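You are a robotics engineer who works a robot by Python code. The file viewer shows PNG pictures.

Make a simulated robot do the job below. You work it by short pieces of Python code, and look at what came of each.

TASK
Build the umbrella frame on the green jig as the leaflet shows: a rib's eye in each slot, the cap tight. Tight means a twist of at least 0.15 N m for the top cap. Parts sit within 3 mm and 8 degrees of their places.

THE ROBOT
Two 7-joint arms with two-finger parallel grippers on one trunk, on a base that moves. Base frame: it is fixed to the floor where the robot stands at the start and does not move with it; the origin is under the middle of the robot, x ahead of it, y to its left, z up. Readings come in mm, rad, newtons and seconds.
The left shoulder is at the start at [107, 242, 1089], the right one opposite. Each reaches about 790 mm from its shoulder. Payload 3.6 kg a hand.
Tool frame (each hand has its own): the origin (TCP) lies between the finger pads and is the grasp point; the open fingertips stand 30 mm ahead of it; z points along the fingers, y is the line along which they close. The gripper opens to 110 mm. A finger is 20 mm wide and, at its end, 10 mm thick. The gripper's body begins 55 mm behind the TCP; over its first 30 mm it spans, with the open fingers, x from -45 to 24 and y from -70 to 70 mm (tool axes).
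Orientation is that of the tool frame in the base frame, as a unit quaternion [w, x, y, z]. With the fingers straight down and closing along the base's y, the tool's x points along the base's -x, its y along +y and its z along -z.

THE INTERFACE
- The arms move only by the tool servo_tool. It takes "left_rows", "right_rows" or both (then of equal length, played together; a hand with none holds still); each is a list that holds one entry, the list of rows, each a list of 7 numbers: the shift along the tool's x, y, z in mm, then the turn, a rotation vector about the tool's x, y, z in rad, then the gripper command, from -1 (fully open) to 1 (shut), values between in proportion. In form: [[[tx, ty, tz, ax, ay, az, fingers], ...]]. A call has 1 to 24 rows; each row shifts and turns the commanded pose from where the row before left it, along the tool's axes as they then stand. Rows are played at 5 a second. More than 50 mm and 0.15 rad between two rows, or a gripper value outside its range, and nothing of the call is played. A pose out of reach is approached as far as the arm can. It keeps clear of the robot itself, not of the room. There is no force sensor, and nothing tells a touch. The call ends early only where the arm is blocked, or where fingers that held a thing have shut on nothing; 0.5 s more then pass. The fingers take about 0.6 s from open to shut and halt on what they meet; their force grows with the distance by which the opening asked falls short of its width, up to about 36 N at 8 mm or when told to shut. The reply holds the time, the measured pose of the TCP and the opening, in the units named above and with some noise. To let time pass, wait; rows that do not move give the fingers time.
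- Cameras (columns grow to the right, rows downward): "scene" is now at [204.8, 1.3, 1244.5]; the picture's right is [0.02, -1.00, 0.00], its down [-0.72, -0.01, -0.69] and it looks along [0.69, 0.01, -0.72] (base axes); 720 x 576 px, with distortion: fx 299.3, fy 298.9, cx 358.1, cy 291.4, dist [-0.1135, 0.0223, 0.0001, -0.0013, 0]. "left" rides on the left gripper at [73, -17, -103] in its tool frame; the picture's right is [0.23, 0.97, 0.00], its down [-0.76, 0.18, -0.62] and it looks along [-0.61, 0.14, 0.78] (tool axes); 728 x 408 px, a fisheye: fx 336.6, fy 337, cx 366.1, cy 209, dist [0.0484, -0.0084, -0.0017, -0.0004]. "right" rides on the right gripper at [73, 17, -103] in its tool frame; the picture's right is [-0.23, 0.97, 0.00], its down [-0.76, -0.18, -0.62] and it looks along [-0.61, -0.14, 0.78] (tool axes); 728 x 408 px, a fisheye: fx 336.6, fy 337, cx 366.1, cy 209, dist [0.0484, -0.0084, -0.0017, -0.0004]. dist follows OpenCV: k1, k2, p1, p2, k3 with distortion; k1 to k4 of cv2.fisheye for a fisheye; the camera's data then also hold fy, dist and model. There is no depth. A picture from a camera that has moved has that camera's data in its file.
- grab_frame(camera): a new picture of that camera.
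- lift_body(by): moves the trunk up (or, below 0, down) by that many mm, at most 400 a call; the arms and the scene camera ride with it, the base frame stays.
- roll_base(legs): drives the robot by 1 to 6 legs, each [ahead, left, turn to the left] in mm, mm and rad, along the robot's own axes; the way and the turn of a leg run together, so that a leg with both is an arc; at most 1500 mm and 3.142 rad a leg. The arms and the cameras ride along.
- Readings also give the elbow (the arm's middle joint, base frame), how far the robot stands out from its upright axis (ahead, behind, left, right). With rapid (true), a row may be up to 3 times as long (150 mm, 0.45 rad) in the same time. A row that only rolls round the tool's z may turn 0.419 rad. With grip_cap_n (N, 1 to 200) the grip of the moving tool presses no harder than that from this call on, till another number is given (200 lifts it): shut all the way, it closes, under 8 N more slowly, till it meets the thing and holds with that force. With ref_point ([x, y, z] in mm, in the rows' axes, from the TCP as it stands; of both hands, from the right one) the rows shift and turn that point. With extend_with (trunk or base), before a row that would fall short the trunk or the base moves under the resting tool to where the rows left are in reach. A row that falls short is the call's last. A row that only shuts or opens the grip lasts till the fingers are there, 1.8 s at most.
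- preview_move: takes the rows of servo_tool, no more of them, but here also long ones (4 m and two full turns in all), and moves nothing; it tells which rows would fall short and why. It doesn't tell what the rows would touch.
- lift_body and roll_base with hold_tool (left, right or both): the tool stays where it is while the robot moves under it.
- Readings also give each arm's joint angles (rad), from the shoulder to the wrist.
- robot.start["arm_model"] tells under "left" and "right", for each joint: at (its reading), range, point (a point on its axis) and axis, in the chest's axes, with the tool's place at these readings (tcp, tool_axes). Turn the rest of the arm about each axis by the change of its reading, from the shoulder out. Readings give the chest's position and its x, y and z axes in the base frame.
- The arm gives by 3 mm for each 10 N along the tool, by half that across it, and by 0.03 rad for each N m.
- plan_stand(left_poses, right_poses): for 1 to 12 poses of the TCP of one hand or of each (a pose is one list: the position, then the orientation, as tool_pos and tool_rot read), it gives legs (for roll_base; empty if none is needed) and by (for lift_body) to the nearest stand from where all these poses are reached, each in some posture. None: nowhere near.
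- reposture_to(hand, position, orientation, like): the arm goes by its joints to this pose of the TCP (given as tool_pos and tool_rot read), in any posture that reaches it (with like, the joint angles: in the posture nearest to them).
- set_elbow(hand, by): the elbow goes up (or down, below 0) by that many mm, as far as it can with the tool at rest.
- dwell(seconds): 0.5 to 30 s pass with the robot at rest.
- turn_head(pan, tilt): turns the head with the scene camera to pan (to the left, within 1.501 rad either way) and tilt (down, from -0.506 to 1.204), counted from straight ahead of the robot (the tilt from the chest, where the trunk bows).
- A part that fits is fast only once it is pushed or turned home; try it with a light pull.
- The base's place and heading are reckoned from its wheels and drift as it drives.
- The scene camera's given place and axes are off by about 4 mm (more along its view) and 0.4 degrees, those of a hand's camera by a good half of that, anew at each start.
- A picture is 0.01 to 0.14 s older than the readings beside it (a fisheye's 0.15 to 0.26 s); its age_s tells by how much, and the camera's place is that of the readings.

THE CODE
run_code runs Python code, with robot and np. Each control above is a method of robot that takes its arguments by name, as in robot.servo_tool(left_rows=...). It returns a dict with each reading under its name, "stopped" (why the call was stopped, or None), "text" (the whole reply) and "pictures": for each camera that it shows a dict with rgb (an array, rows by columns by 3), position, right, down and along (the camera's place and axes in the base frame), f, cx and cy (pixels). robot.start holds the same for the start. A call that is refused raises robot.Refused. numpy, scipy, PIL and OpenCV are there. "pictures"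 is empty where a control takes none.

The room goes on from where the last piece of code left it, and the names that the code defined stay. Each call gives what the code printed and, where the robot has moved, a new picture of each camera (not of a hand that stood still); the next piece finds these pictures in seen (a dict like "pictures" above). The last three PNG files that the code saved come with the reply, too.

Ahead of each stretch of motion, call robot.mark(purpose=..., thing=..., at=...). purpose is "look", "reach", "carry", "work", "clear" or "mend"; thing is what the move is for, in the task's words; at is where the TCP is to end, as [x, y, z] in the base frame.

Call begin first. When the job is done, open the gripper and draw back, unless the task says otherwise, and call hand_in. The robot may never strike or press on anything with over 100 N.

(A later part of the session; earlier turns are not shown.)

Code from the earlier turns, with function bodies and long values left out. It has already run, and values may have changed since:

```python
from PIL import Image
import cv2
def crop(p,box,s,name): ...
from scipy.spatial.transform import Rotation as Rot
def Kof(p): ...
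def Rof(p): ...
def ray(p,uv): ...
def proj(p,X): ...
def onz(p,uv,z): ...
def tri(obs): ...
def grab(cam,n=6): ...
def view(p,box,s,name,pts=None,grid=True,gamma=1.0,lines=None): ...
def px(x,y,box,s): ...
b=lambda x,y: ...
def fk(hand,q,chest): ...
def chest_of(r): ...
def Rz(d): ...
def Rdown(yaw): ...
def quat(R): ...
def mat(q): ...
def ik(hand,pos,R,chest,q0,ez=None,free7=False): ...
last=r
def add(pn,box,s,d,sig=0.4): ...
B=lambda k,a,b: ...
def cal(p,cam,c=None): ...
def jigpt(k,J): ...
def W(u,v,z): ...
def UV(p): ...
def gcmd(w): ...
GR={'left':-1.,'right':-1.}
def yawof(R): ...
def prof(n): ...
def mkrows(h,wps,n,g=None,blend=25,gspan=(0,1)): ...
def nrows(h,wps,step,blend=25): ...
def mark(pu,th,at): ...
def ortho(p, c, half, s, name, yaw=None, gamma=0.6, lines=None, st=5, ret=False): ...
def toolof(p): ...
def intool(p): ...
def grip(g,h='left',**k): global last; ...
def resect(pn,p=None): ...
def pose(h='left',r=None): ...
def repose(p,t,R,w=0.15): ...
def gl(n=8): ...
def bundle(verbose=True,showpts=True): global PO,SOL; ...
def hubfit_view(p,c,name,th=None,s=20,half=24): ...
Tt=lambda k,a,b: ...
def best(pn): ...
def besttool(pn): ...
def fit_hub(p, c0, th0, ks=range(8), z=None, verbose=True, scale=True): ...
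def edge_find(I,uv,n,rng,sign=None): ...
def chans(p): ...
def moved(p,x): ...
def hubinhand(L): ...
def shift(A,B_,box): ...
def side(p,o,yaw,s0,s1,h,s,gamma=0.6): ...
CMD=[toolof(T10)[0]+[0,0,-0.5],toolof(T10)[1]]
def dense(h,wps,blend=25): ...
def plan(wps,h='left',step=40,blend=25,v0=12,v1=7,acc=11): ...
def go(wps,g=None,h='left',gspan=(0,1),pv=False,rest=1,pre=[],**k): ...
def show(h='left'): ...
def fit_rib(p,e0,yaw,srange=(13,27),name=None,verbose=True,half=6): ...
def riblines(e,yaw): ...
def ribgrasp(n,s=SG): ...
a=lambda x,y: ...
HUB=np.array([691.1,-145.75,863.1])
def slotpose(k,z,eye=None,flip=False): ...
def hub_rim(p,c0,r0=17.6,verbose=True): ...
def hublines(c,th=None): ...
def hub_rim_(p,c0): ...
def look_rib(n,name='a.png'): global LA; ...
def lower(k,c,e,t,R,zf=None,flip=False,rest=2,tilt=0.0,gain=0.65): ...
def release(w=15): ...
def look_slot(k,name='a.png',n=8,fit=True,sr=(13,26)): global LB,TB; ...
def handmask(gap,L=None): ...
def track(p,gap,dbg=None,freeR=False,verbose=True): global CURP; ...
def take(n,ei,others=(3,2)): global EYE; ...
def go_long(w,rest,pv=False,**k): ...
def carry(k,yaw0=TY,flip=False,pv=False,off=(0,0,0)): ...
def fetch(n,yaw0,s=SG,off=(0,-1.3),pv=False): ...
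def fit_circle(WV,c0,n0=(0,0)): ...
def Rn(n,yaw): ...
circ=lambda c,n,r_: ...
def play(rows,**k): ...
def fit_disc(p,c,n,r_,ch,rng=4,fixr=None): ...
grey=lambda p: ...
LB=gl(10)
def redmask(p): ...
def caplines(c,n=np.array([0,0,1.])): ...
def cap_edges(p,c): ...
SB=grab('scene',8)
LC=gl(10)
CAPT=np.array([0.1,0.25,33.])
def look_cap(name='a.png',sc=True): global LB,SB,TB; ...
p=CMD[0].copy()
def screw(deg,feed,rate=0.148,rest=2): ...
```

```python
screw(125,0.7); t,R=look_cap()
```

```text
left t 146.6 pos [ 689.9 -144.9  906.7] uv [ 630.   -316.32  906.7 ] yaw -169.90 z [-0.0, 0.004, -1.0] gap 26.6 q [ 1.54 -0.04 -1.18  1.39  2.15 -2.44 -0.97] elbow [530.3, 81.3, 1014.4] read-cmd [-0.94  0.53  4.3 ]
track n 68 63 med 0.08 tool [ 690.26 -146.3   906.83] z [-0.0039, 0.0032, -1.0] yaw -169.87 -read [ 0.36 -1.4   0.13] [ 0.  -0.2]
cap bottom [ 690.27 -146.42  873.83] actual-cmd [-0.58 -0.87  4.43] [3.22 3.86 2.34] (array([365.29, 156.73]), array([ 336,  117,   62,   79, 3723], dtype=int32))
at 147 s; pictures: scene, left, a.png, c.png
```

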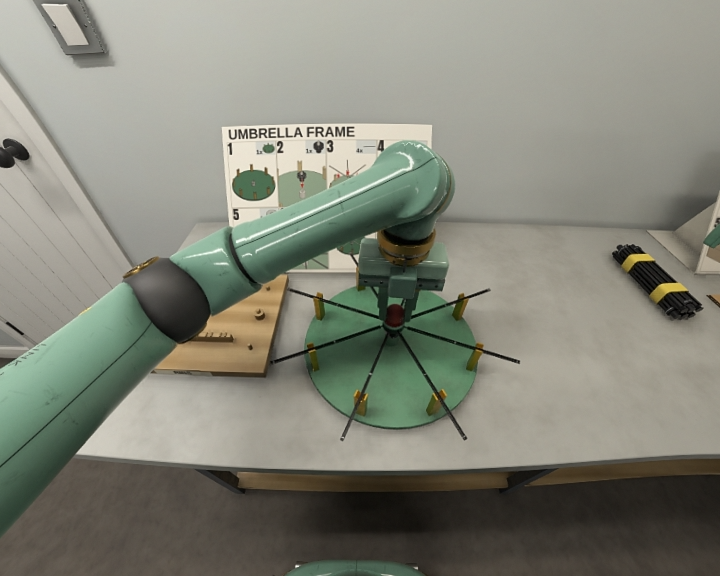

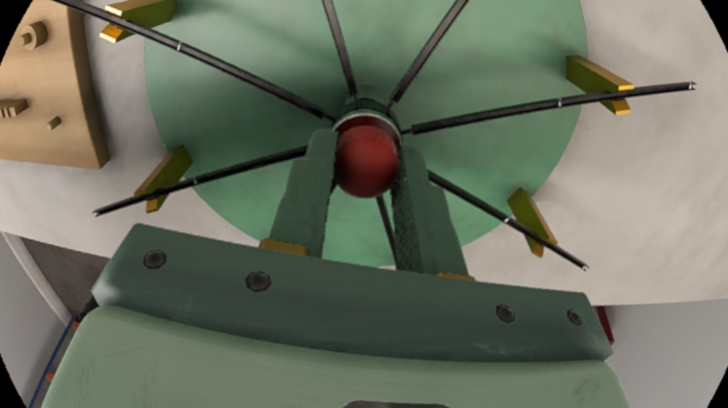

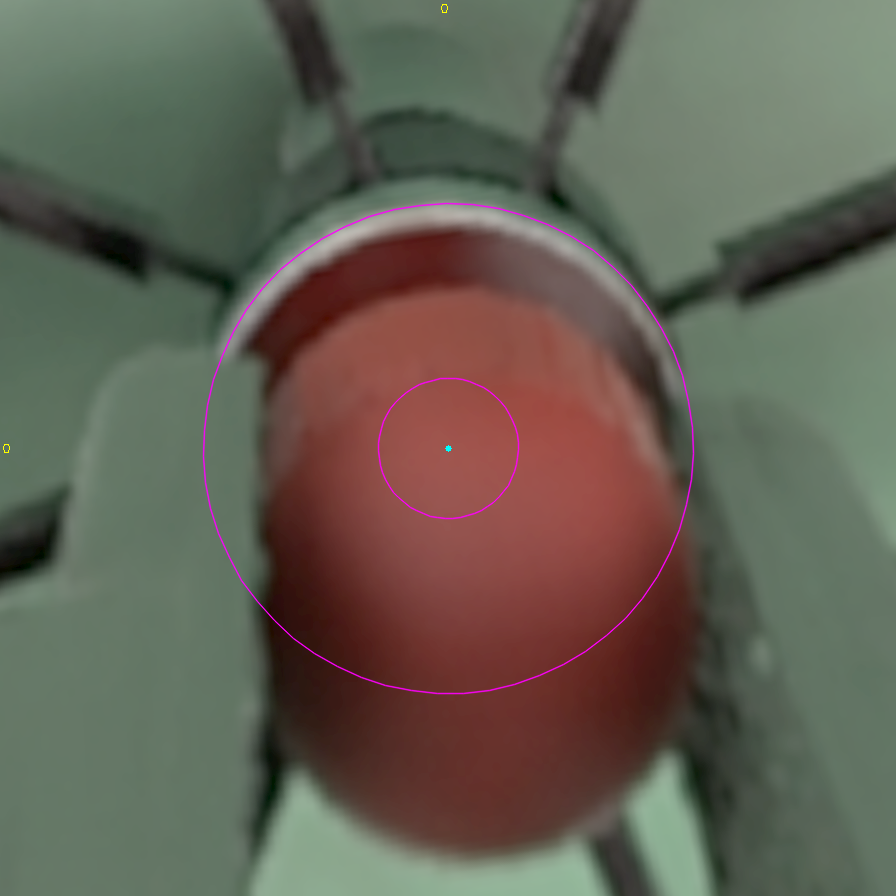

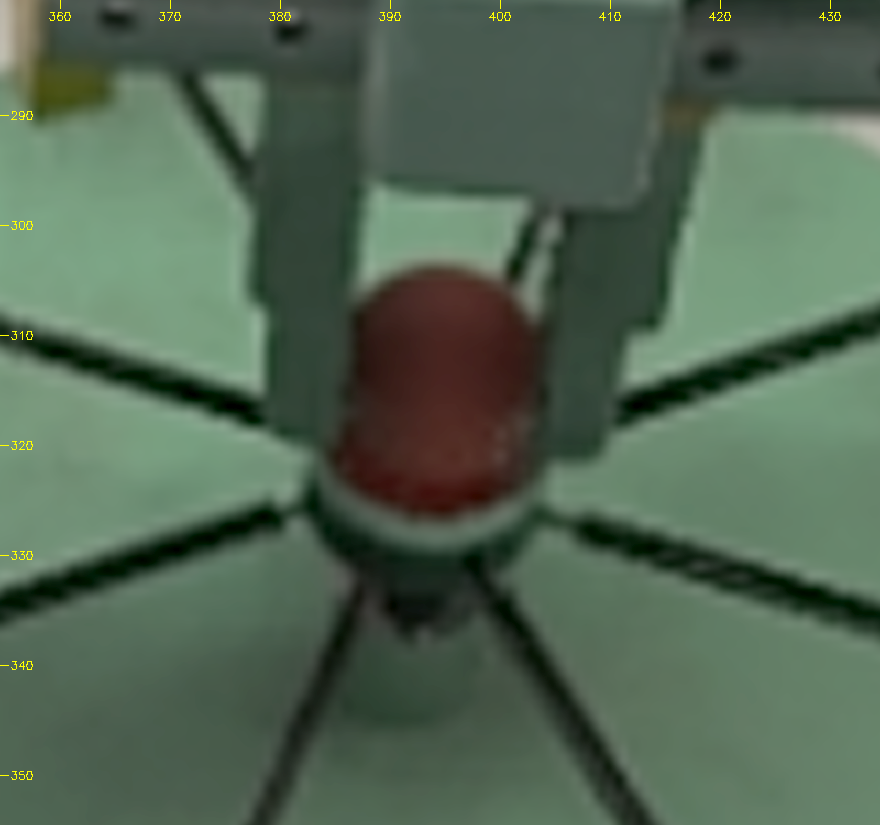

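```python
print([l for l in last['text'].split('\n') if 'allow' in l])
screw(104,0.2); t,R=look_cap()
```

```text
["left joints allow a turn about the tool's z of: [2.269, -4.887]"]
left t 149.9 pos [ 691.6 -144.3  905.7] uv [ 631.79 -316.18  905.7 ] yaw 86.11 z [0.0, 0.003, -1.0] gap 26.6 q [ 1.49 -0.06 -1.11  1.38  2.16 -2.56 -2.72] elbow [528.3, 75.8, 1001.4] read-cmd [0.36 1.28 3.5 ]
track n 67 71 med 0.10 tool [ 691.12 -145.65  906.57] z [-0.0006, 0.0044, -1.0] yaw 86.06 -read [-0.48 -1.35  0.87] [-0.   -0.21]
cap bottom [ 690.85 -145.59  873.57] actual-cmd [-0.11 -0.08  4.37] [4.39 0.61 1.07] (array([364.93, 158.86]), array([ 335,  117,   63,   79, 3646], dtype=int32))
at 150 s; pictures: scene, left, a.png, c.png
```

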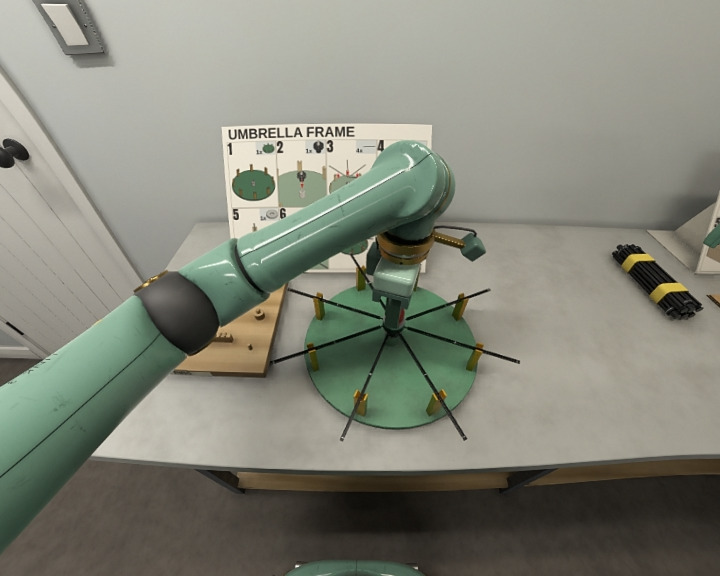

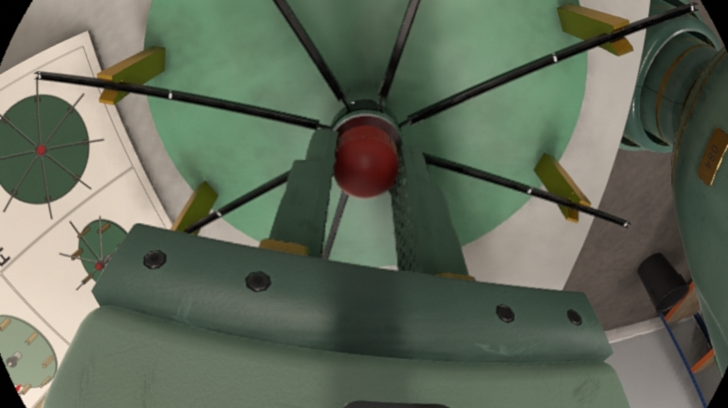

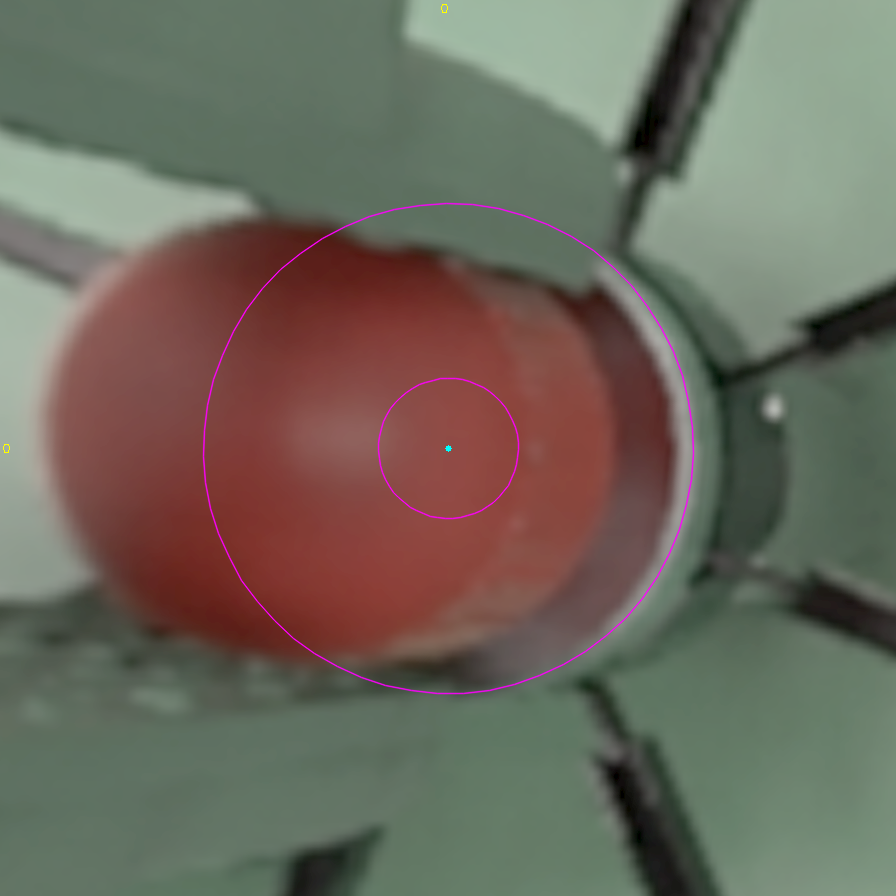

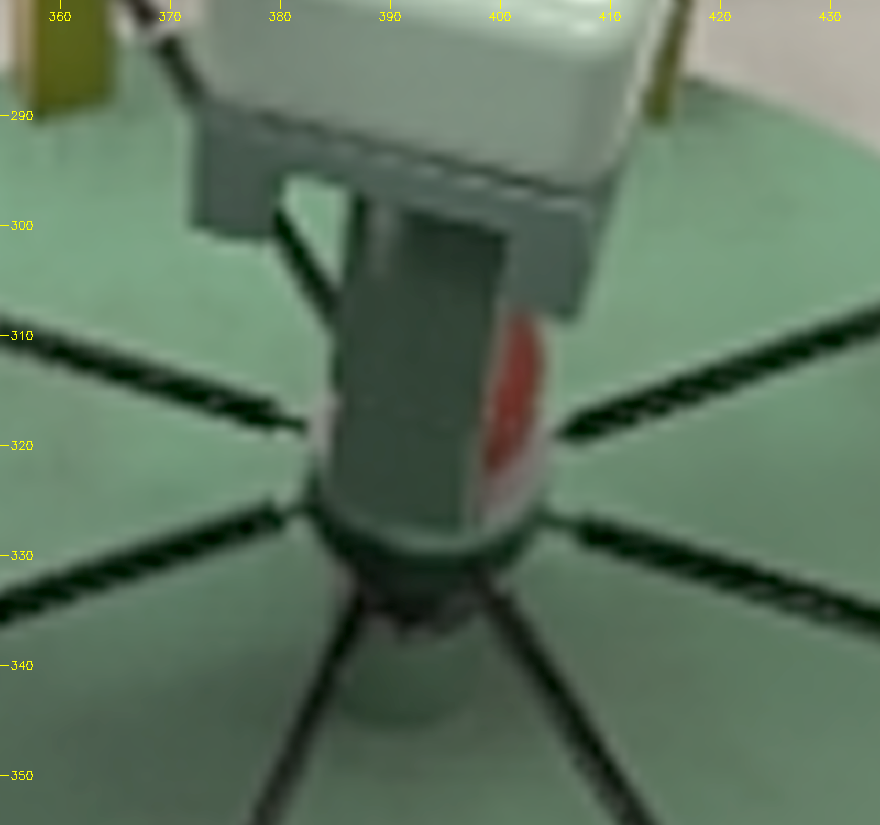

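```python
def rollback(deg,up,w=38):
    g=gcmd(w); n=int(np.ceil(np.radians(deg)/0.41))
    play({'left':([[0,0,-up,0,0,0,1]] if up else [])+[[0,0,0,0,0,0,g]]}); assert last['left_finger_gap']>w-3
    play({'left':[[0,0,0,0,0,-np.radians(deg)/n,g]]*n+[[0,0,0,0,0,0,g]]*2}); show()
LT1=LB
rollback(344,2.4); t,R=look_cap()
tq=intool(LB); view(tq,(300,100,430,230),6,'b.png',gamma=0.7,lines=caplines(CAPT,np.array([0,0,-1.])))
```

```text
left t 154.2 pos [ 691.6 -145.8  906.3] uv [ 631.41 -317.63  906.3 ] yaw 69.96 z [0.003, 0.007, -1.0] gap 37.5 q [ 2.24 -0.09 -2.11  1.39  2.52 -1.36  2.59] elbow [519.9, 62.8, 1202.5] read-cmd [ 0.36 -0.22  1.7 ]
track n 77 52 med 0.09 tool [ 690.99 -146.64  907.39] z [0.003, 0.008, -1.0] yaw 70.10 -read [-0.61 -0.84  1.09] [ 0.   -0.31]
cap bottom [ 690.82 -146.39  874.39] actual-cmd [-0.25 -1.06  2.79] [ 7.98 -3.04  1.67] (array([366.19, 161.26]), array([ 334,  120,   64,   79, 3654], dtype=int32))
at 154 s; pictures: scene, left, a.png, c.png, b.png
```

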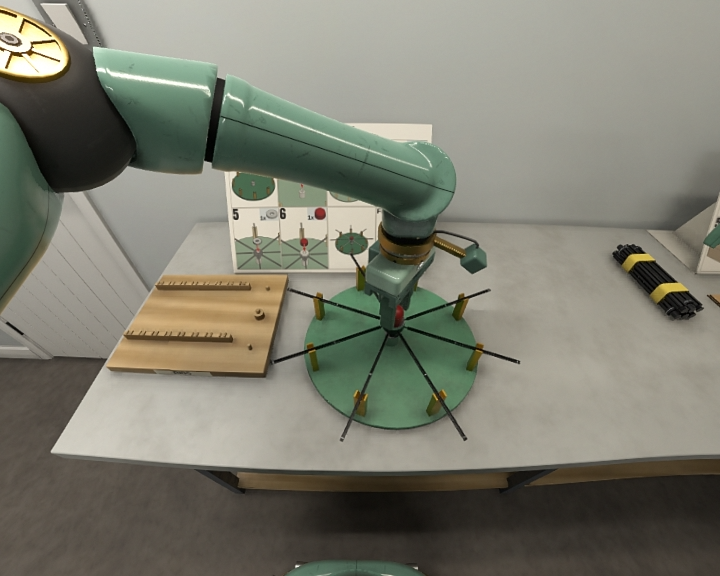

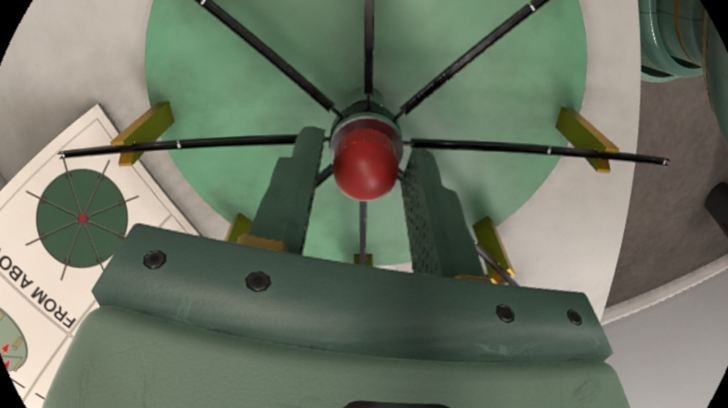

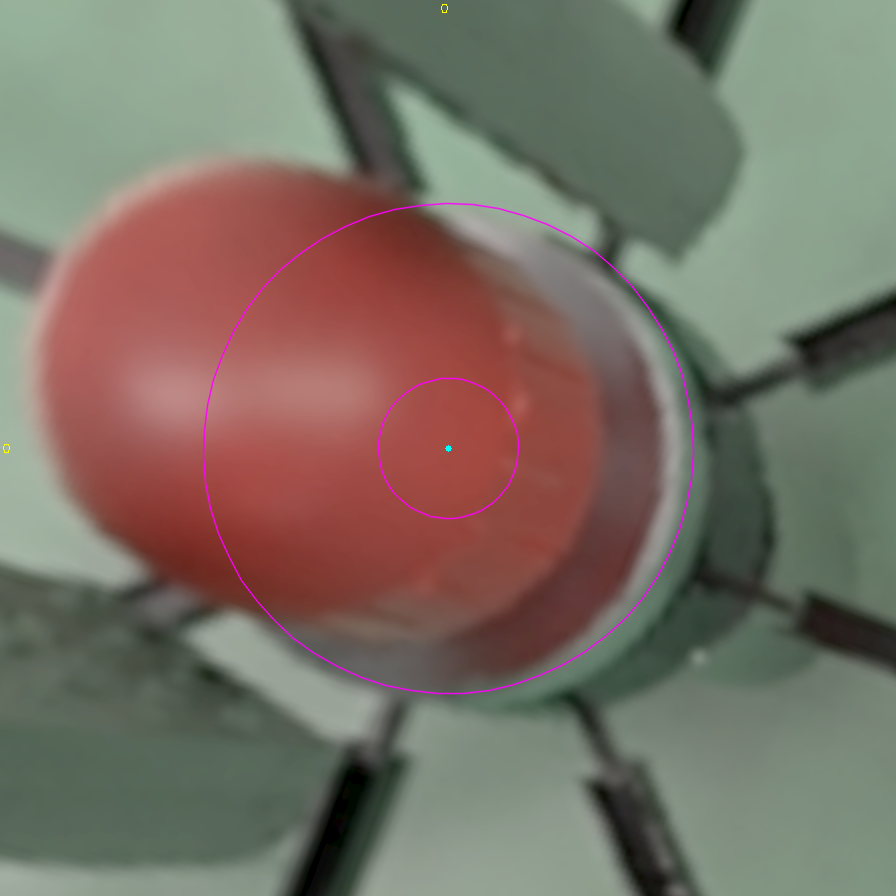

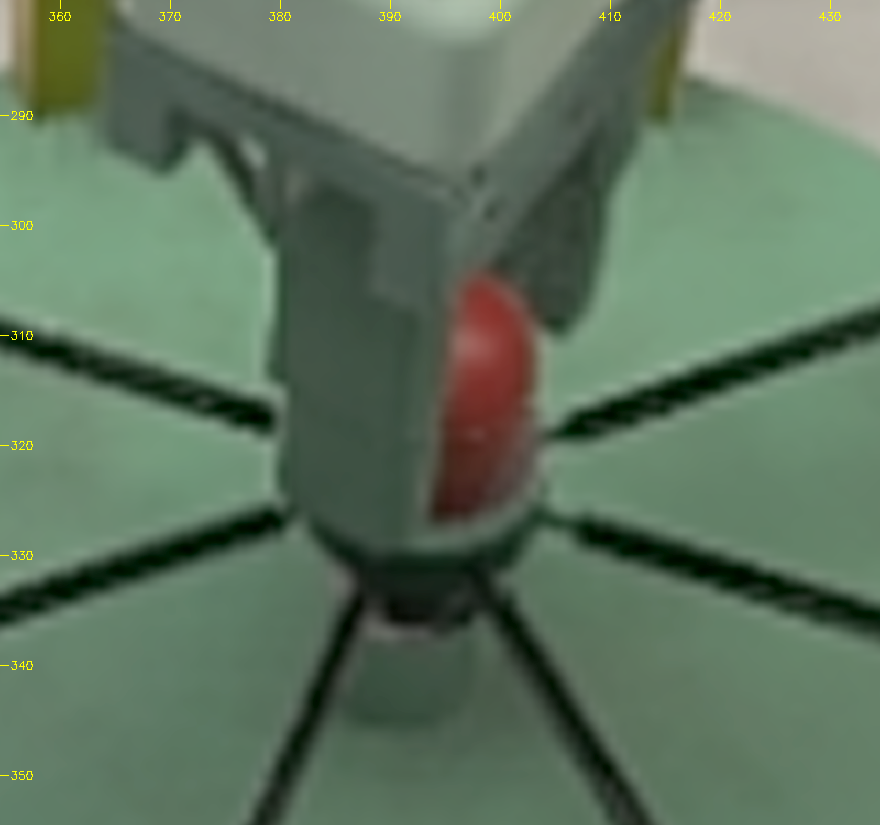

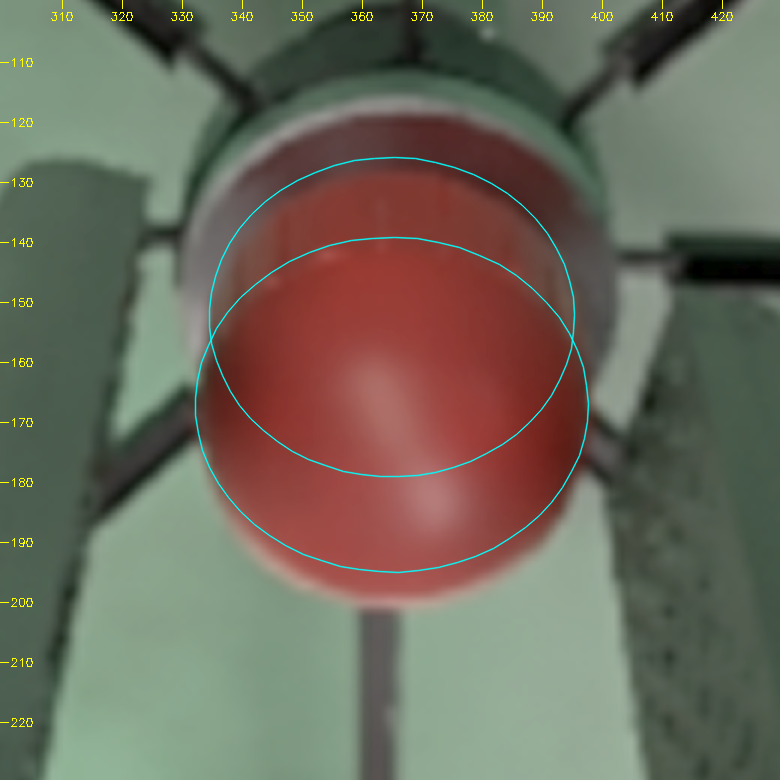

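```python
def knurl(L,c=None):
    c=CAPT if c is None else c; tq=intool(L); a,z=np.meshgrid(np.radians(np.arange(-75,60,0.15)),np.arange(36,15,-0.12))
    X=np.c_[c[0]+14*np.cos(a).ravel(),c[1]+14*np.sin(a).ravel(),z.ravel()+c[2]-33]; uv=proj(tq,X).reshape(*a.shape,2).astype(np.float32)
    o=cv2.remap(L['rgb'],uv[...,0],uv[...,1],cv2.INTER_CUBIC).astype(np.float32)
    return np.clip(o/np.percentile(o,99,axis=(0,1))*255,0,255).astype(np.uint8)
Image.fromarray(np.vstack([knurl(LC),knurl(LT1),knurl(LB,np.array([-1.4,0.4,33]))])).save('a.png')
```

```text
at 154 s; pictures: a.png
```

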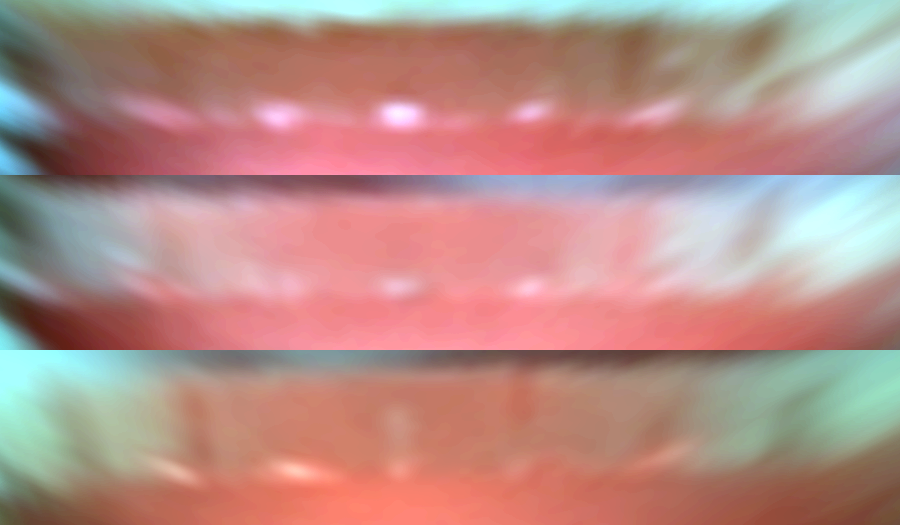

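```python
play({'left':[[-0.3,0,0.8,0,0,0,GR['left']],[0,0,0,0,0,0,1]]}); show()
t,R=look_cap(None,False); K0=LB
screw(172,1.1); t,R=look_cap(); K1=LB
Image.fromarray(np.vstack([knurl(K0),knurl(K1)])).save('b.png')
```

```text
left t 155.3 pos [ 691.4 -145.6  906. ] uv [ 631.27 -317.38  906.  ] yaw 69.89 z [-0.003, 0.008, -1.0] gap 27.0 q [ 2.24 -0.09 -2.11  1.38  2.53 -1.36  2.58] elbow [520.5, 64.8, 1202.2] read-cmd [ 0.06 -0.31  2.2 ]
track n 77 52 med 0.11 tool [ 691.4  -146.07  906.6 ] z [-0.0023, 0.0078, -1.0] yaw 69.90 -read [ 0.   -0.47  0.6 ] [-0.  -0.3]
cap bottom [ 691.06 -145.82  873.6 ] actual-cmd [ 0.06 -0.78  2.8 ] [ 7.84  2.31 -1.7 ] (array([365.4 , 160.33]), array([ 334,  119,   63,   80, 3644], dtype=int32))
left t 160.0 pos [ 691.5 -145.2  904.8] uv [ 631.47 -317.02  904.8 ] yaw -102.18 z [-0.004, -0.001, -1.0] gap 27.0 q [ 1.8   0.02 -1.52  1.38  2.2  -1.98 -0.02] elbow [539.3, 99.5, 1085.7] read-cmd [0.69 0.15 2.1 ]
track n 73 57 med 0.08 tool [ 690.94 -146.18  905.84] z [-0.0039, -0.0011, -1.0] yaw -101.95 -read [-0.56 -0.98  1.04] [-0.   -0.23]
cap bottom [ 691.08 -146.17  872.84] actual-cmd [ 0.14 -0.83  3.14] [-1.07  3.91  0.93] (array([364.71, 158.21]), array([ 334,  119,   62,   79, 3889], dtype=int32))
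at 160 s; pictures: scene, left, a.png, c.png, b.png
```

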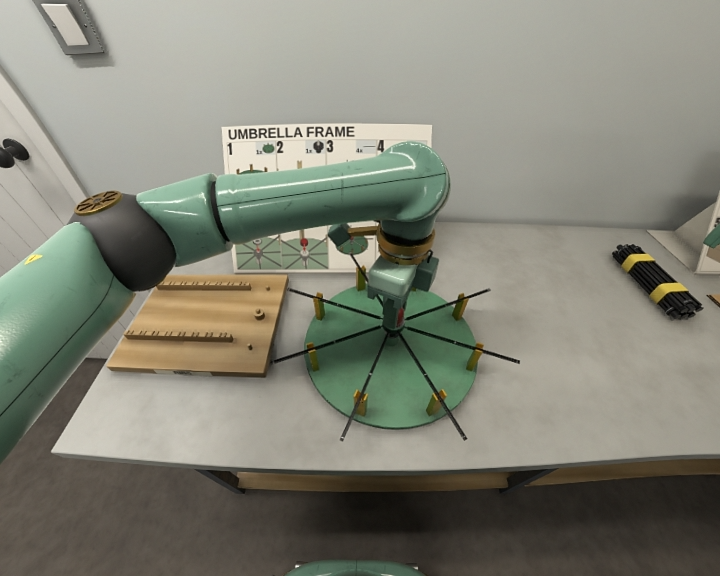

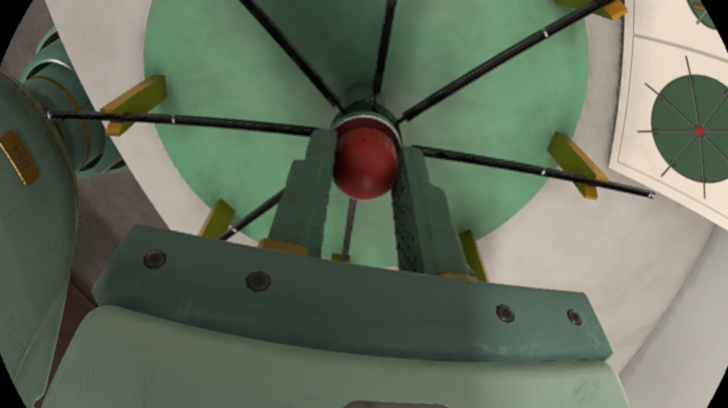

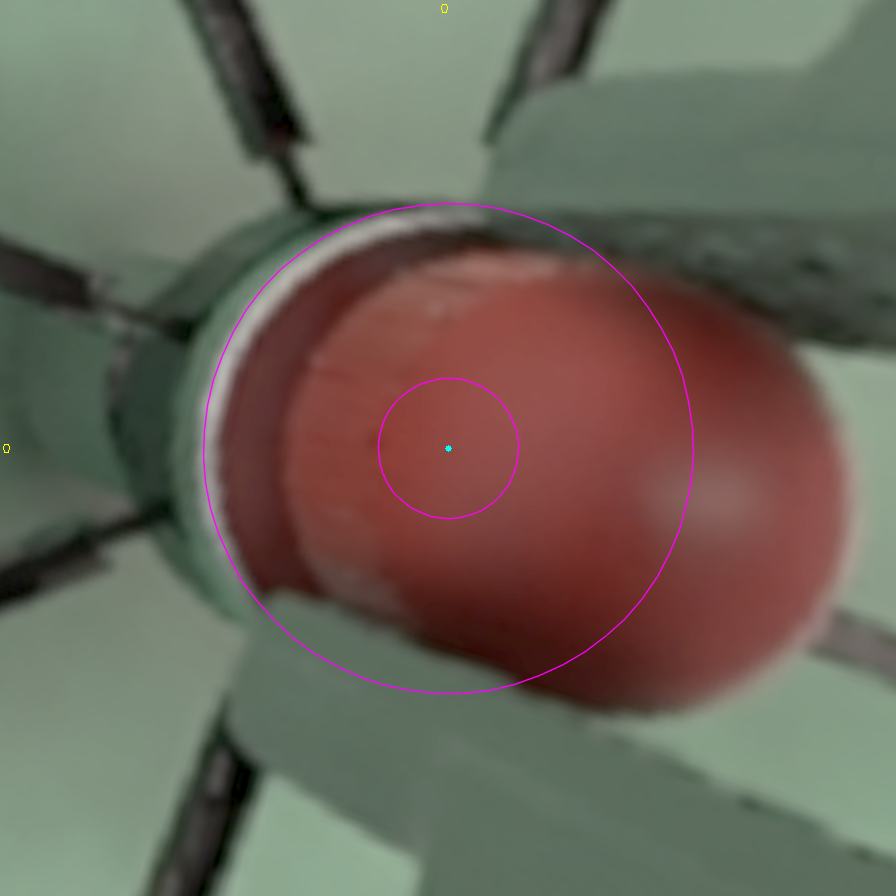

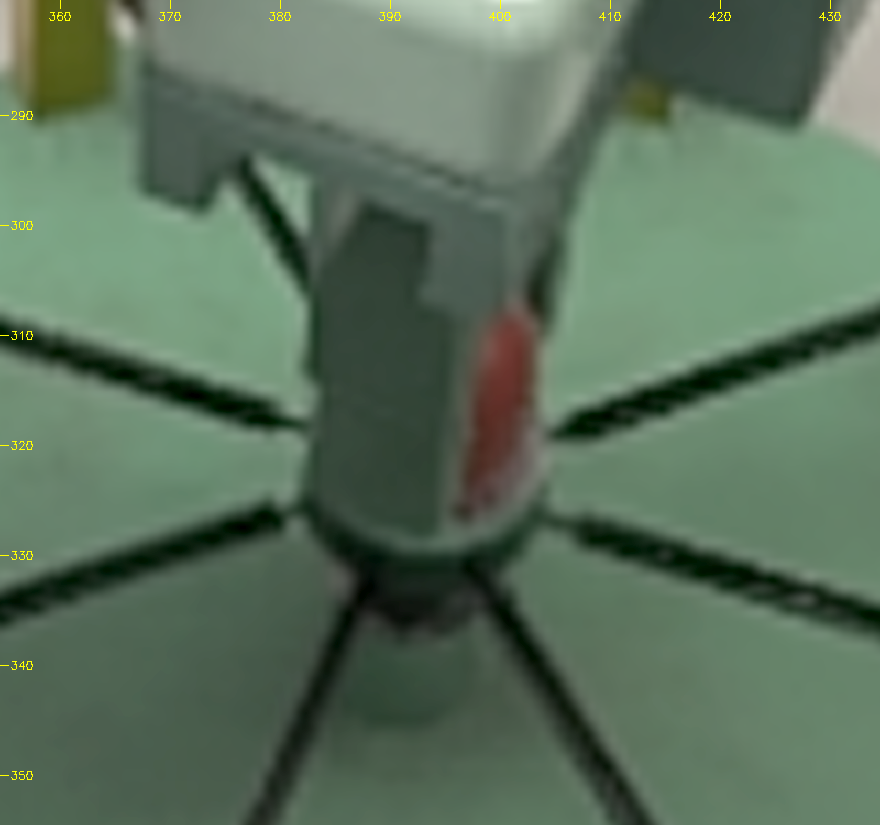

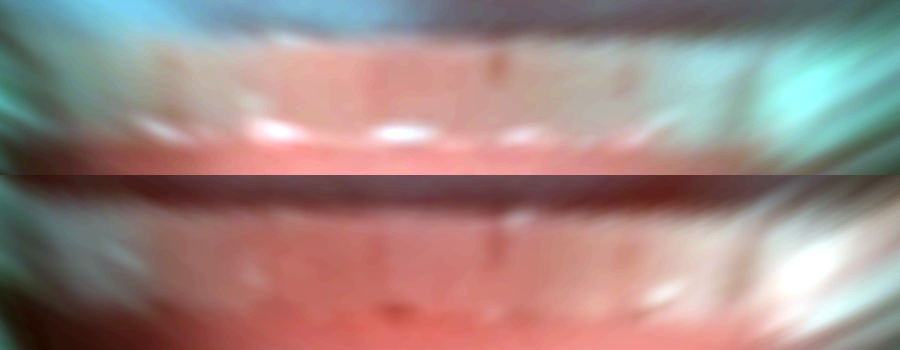

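```python
def screw(deg,feed,rate=0.148,rest=2,shift=(0,0)):
    n=int(np.ceil(abs(np.radians(deg))/rate)); rows=[]; a=np.radians(deg)/n; R=CMD[1].copy(); dR=Rot.from_rotvec([0,0,a]).as_matrix()
    d=np.r_[CAPT[:2],0]-dR@np.r_[CAPT[:2],0]
    for i in range(n):
        v=d+R.T@np.r_[np.array(shift)/min(n,4)*(i<4),-feed/n]; rows.append([*v,0,0,a,GR['left']]); R=R@dR
    play({'left':rows+[[0,0,0,0,0,0,GR['left']]]*rest}); show()
CAPT=np.array([-0.9,0.25,33.])
screw(172,0.8,shift=(0.1,0.9)); t,R=look_cap(); K2=LB
Image.fromarray(np.vstack([knurl(K0),knurl(K1),knurl(K2)])).save('b.png')
```

```text
left t 164.7 pos [ 692.2 -145.6  905.2] uv [ 632.04 -317.59  905.2 ] yaw 85.87 z [-0.003, 0.006, -1.0] gap 27.0 q [ 1.49 -0.06 -1.12  1.38  2.15 -2.54 -2.73] elbow [529.1, 74.3, 1001.9] read-cmd [1.05 0.7  3.3 ]
track n 65 71 med 0.10 tool [ 691.19 -146.43  905.19] z [-0.0043, 0.0073, -1.0] yaw 85.72 -read [-1.01 -0.83 -0.01] [ 0.   -0.23]
cap bottom [ 690.86 -145.27  872.2 ] actual-cmd [ 0.04 -0.14  3.29] [ 7.3   4.32 -4.83] (array([364.46, 161.59]), array([ 334,  122,   64,   76, 3574], dtype=int32))
at 165 s; pictures: scene, left, a.png, c.png, b.png
```

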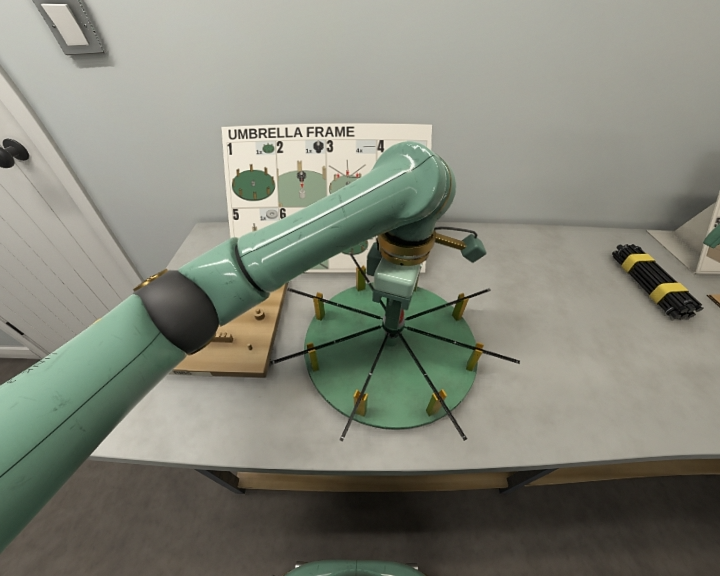

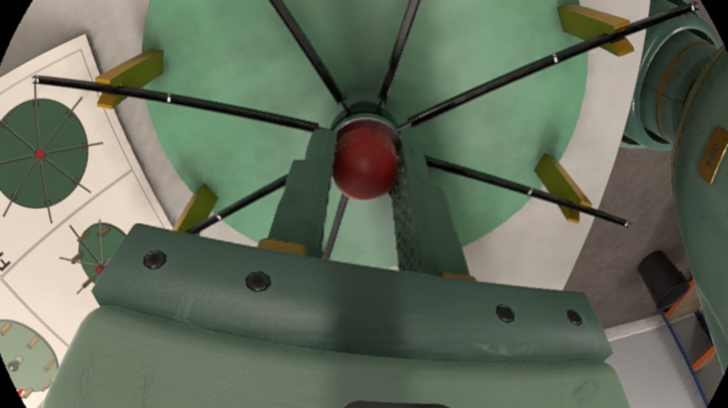

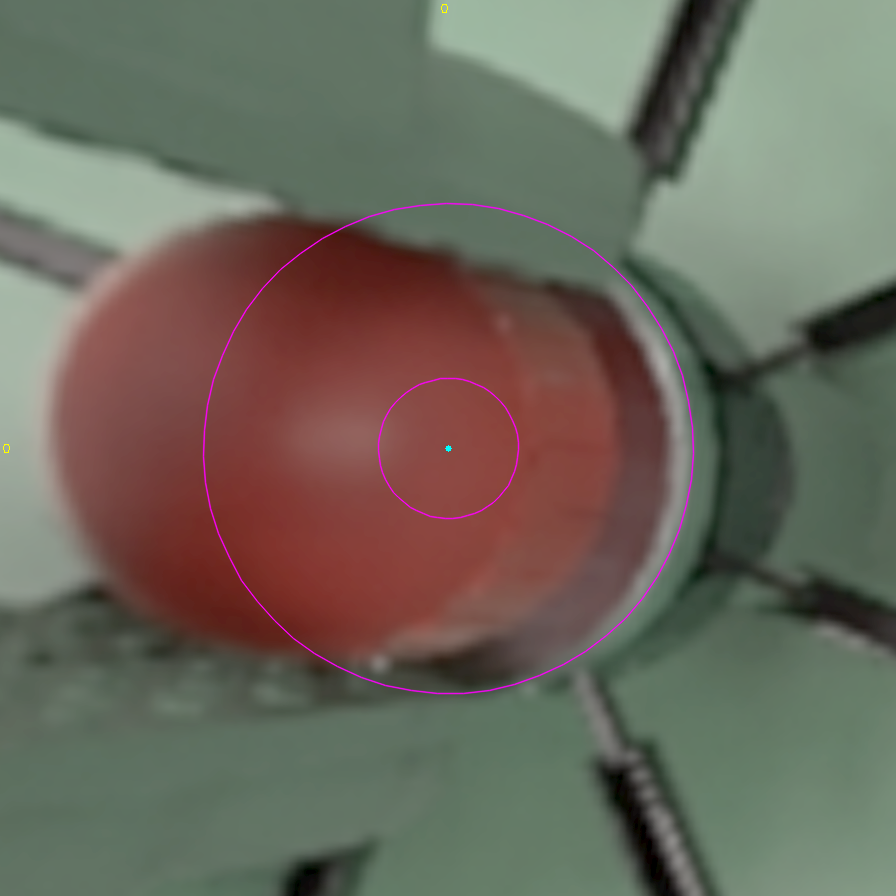

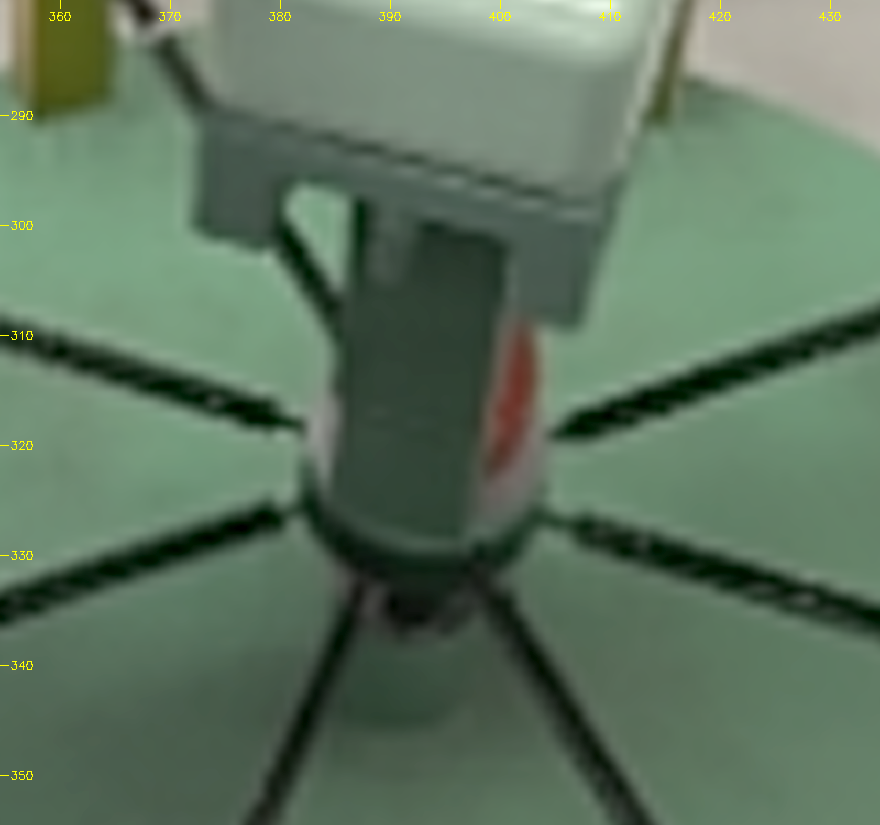

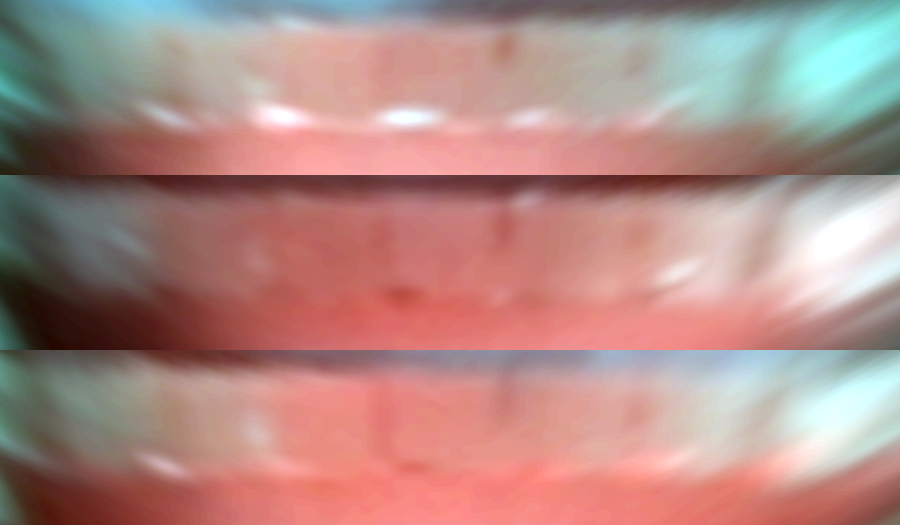

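```python
def regrip(xy=(691.3,-145.05),dz=0):
    v=CMD[1].T@np.r_[np.array(xy)-CMD[0][:2],dz]; play({'left':[[*v,0,0,0,GR['left']],[0,0,0,0,0,0,1]]}); show()
rollback(344,0); regrip(dz=0.5)
t,R=look_cap(None,False); K0=LB
def capx(L):
    m=redmask(L)[185:210,360:370].mean(1); y=185+np.interp(-0.2,-m[np.argmax(m):],np.arange(np.argmax(m),25)) if False else None
    i=np.where(m>0.2)[0].max(); y=185+i+(m[i]-0.2)/(m[i]-m[i+1]); return y
print([round(capx(L),2) for L in (LT1,K2,K0)])
CAPT=np.array([0.1-(capx(K0)-capx(LT1))*0.48,0.25,33.]); print(CAPT); assert abs(CAPT[0])<2
cc=t+R@CAPT
screw(172,1.0,shift=np.clip((np.array([691.1,-145.7])-cc[:2])*0.6,-0.8,0.8)); t,R=look_cap(); K1=LB
Image.fromarray(np.vstack([knurl(K0),knurl(K1)])).save('b.png')
```

```text
left t 168.9 pos [ 692.4 -145.3  904.9] uv [ 632.31 -317.35  904.9 ] yaw 69.89 z [0.003, -0.0, -1.0] gap 38.1 q [ 2.23 -0.09 -2.1   1.39  2.51 -1.35  2.59] elbow [521.8, 64.3, 1201.0] read-cmd [1.25 1.   3.  ]
left t 169.8 pos [ 693.4 -144.8  906.1] uv [ 633.41 -317.12  906.1 ] yaw 70.05 z [0.0, 0.0, -1.0] gap 26.9 q [ 2.23 -0.09 -2.1   1.39  2.52 -1.35  2.58] elbow [519.8, 65.5, 1199.6] read-cmd [2.1  0.25 3.7 ]
track n 77 52 med 0.09 tool [ 692.22 -144.76  905.86] z [0.0001, 0.001, -1.0] yaw 69.91 -read [-1.18  0.04 -0.24] [ 0.  -0.3]
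cap bottom [ 692.29 -143.8   872.86] actual-cmd [0.92 0.29 3.46] [ 0.96 -0.09 -1.6 ] (array([365.84, 157.97]), array([ 334,  117,   64,   79, 3658], dtype=int32))
[np.float64(196.21), np.float64(198.22), np.float64(196.61)]
[-0.09  0.25 33.  ]
left t 174.5 pos [ 691.5 -145.4  903.9] uv [ 631.42 -317.22  903.9 ] yaw -102.18 z [-0.005, 0.003, -1.0] gap 26.9 q [ 1.81  0.02 -1.54  1.38  2.2  -1.96 -0.03] elbow [539.4, 99.3, 1088.1] read-cmd [1.18 0.02 2.5 ]
track n 73 57 med 0.09 tool [ 690.61 -146.78  905.17] z [-0.0061, 0.0027, -1.0] yaw -101.83 -read [-0.89 -1.38  1.27] [ 0.   -0.23]
cap bottom [ 690.63 -146.84  872.17] actual-cmd [ 0.29 -1.36  3.77] [2.68 6.14 2.9 ] (array([365.6 , 156.06]), array([ 335,  117,   62,   79, 3792], dtype=int32))
at 175 s; pictures: scene, left, a.png, c.png, b.png
```

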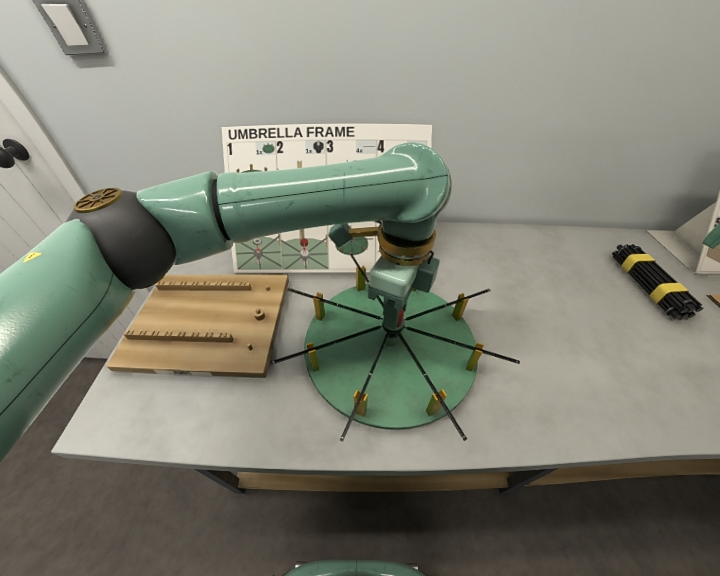

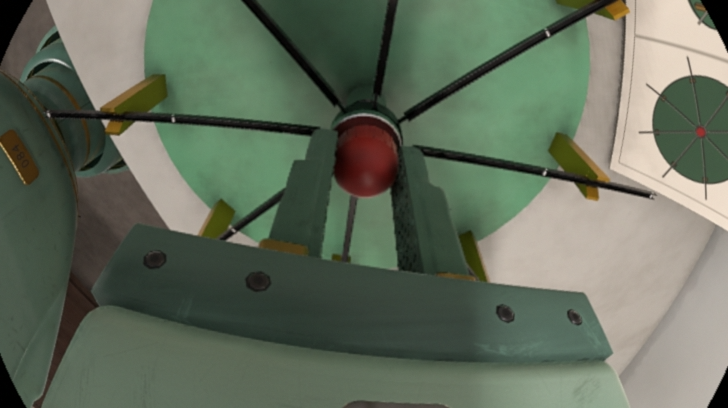

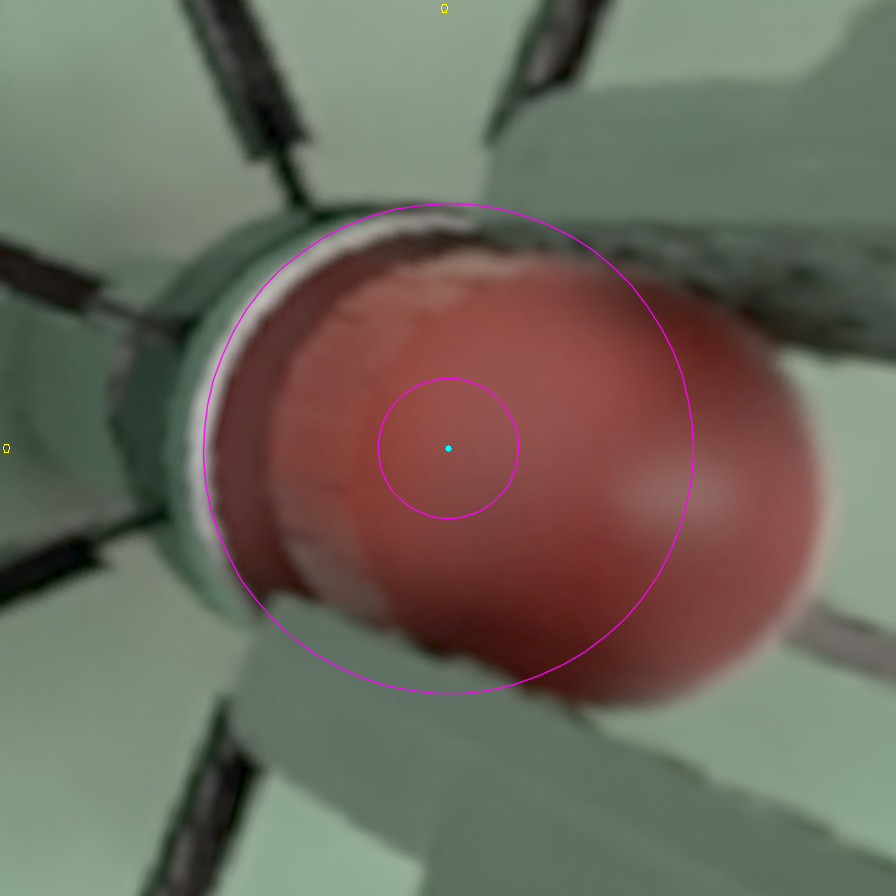

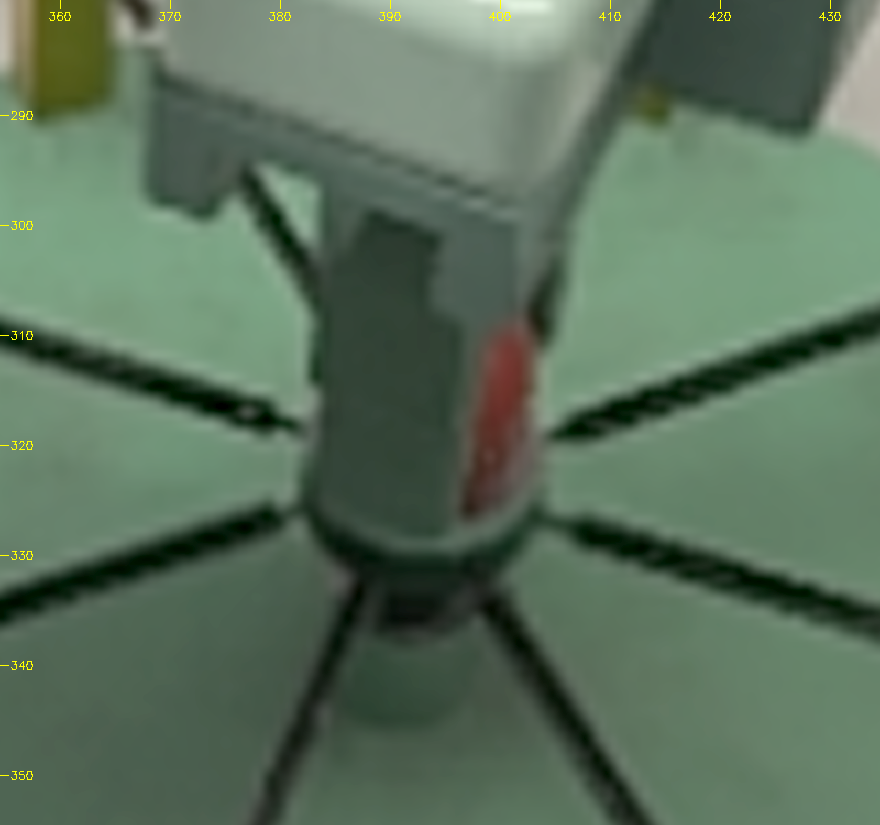

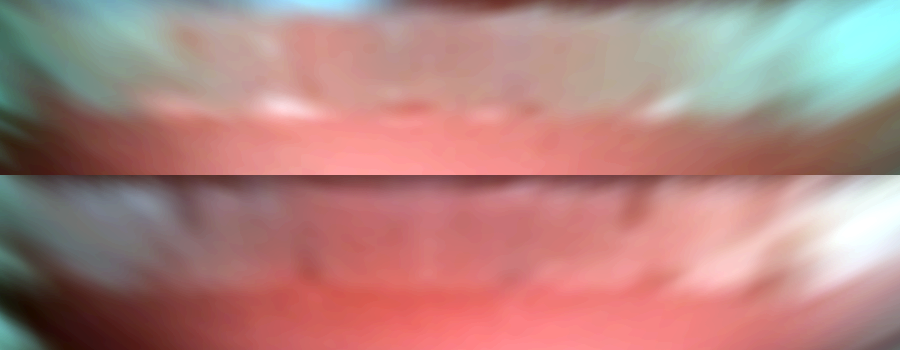

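```python
CAPT=np.array([-0.3,0.25,33.66])
screw(172,0.6,shift=(0.3,0.2)); t,R=look_cap(); K2=LB
Image.fromarray(np.vstack([knurl(K0),knurl(K1),knurl(K2)])).save('b.png'); print([round(capx(L),2) for L in (K0,K1,K2)])
```

```text
left t 179.4 pos [ 691.4 -145.5  905. ] uv [ 631.29 -317.29  905.  ] yaw 85.70 z [-0.006, 0.003, -1.0] gap 26.9 q [ 1.49 -0.06 -1.11  1.38  2.15 -2.55 -2.73] elbow [528.8, 72.4, 999.9] read-cmd [0.37 0.38 4.2 ]
track n 65 73 med 0.08 tool [ 691.4  -146.05  905.31] z [-0.0017, 0.0043, -1.0] yaw 85.89 -read [ 0.   -0.55  0.31] [ 0.   -0.22]
cap bottom [ 691.12 -145.59  871.65] actual-cmd [ 0.37 -0.17  4.51] [ 4.27  1.67 -1.86] (array([364.99, 159.38]), array([ 335,  120,   63,   75, 3502], dtype=int32))
[np.float64(196.61), np.float64(195.8), np.float64(195.6)]
at 179 s; pictures: scene, left, a.png, c.png, b.png
```

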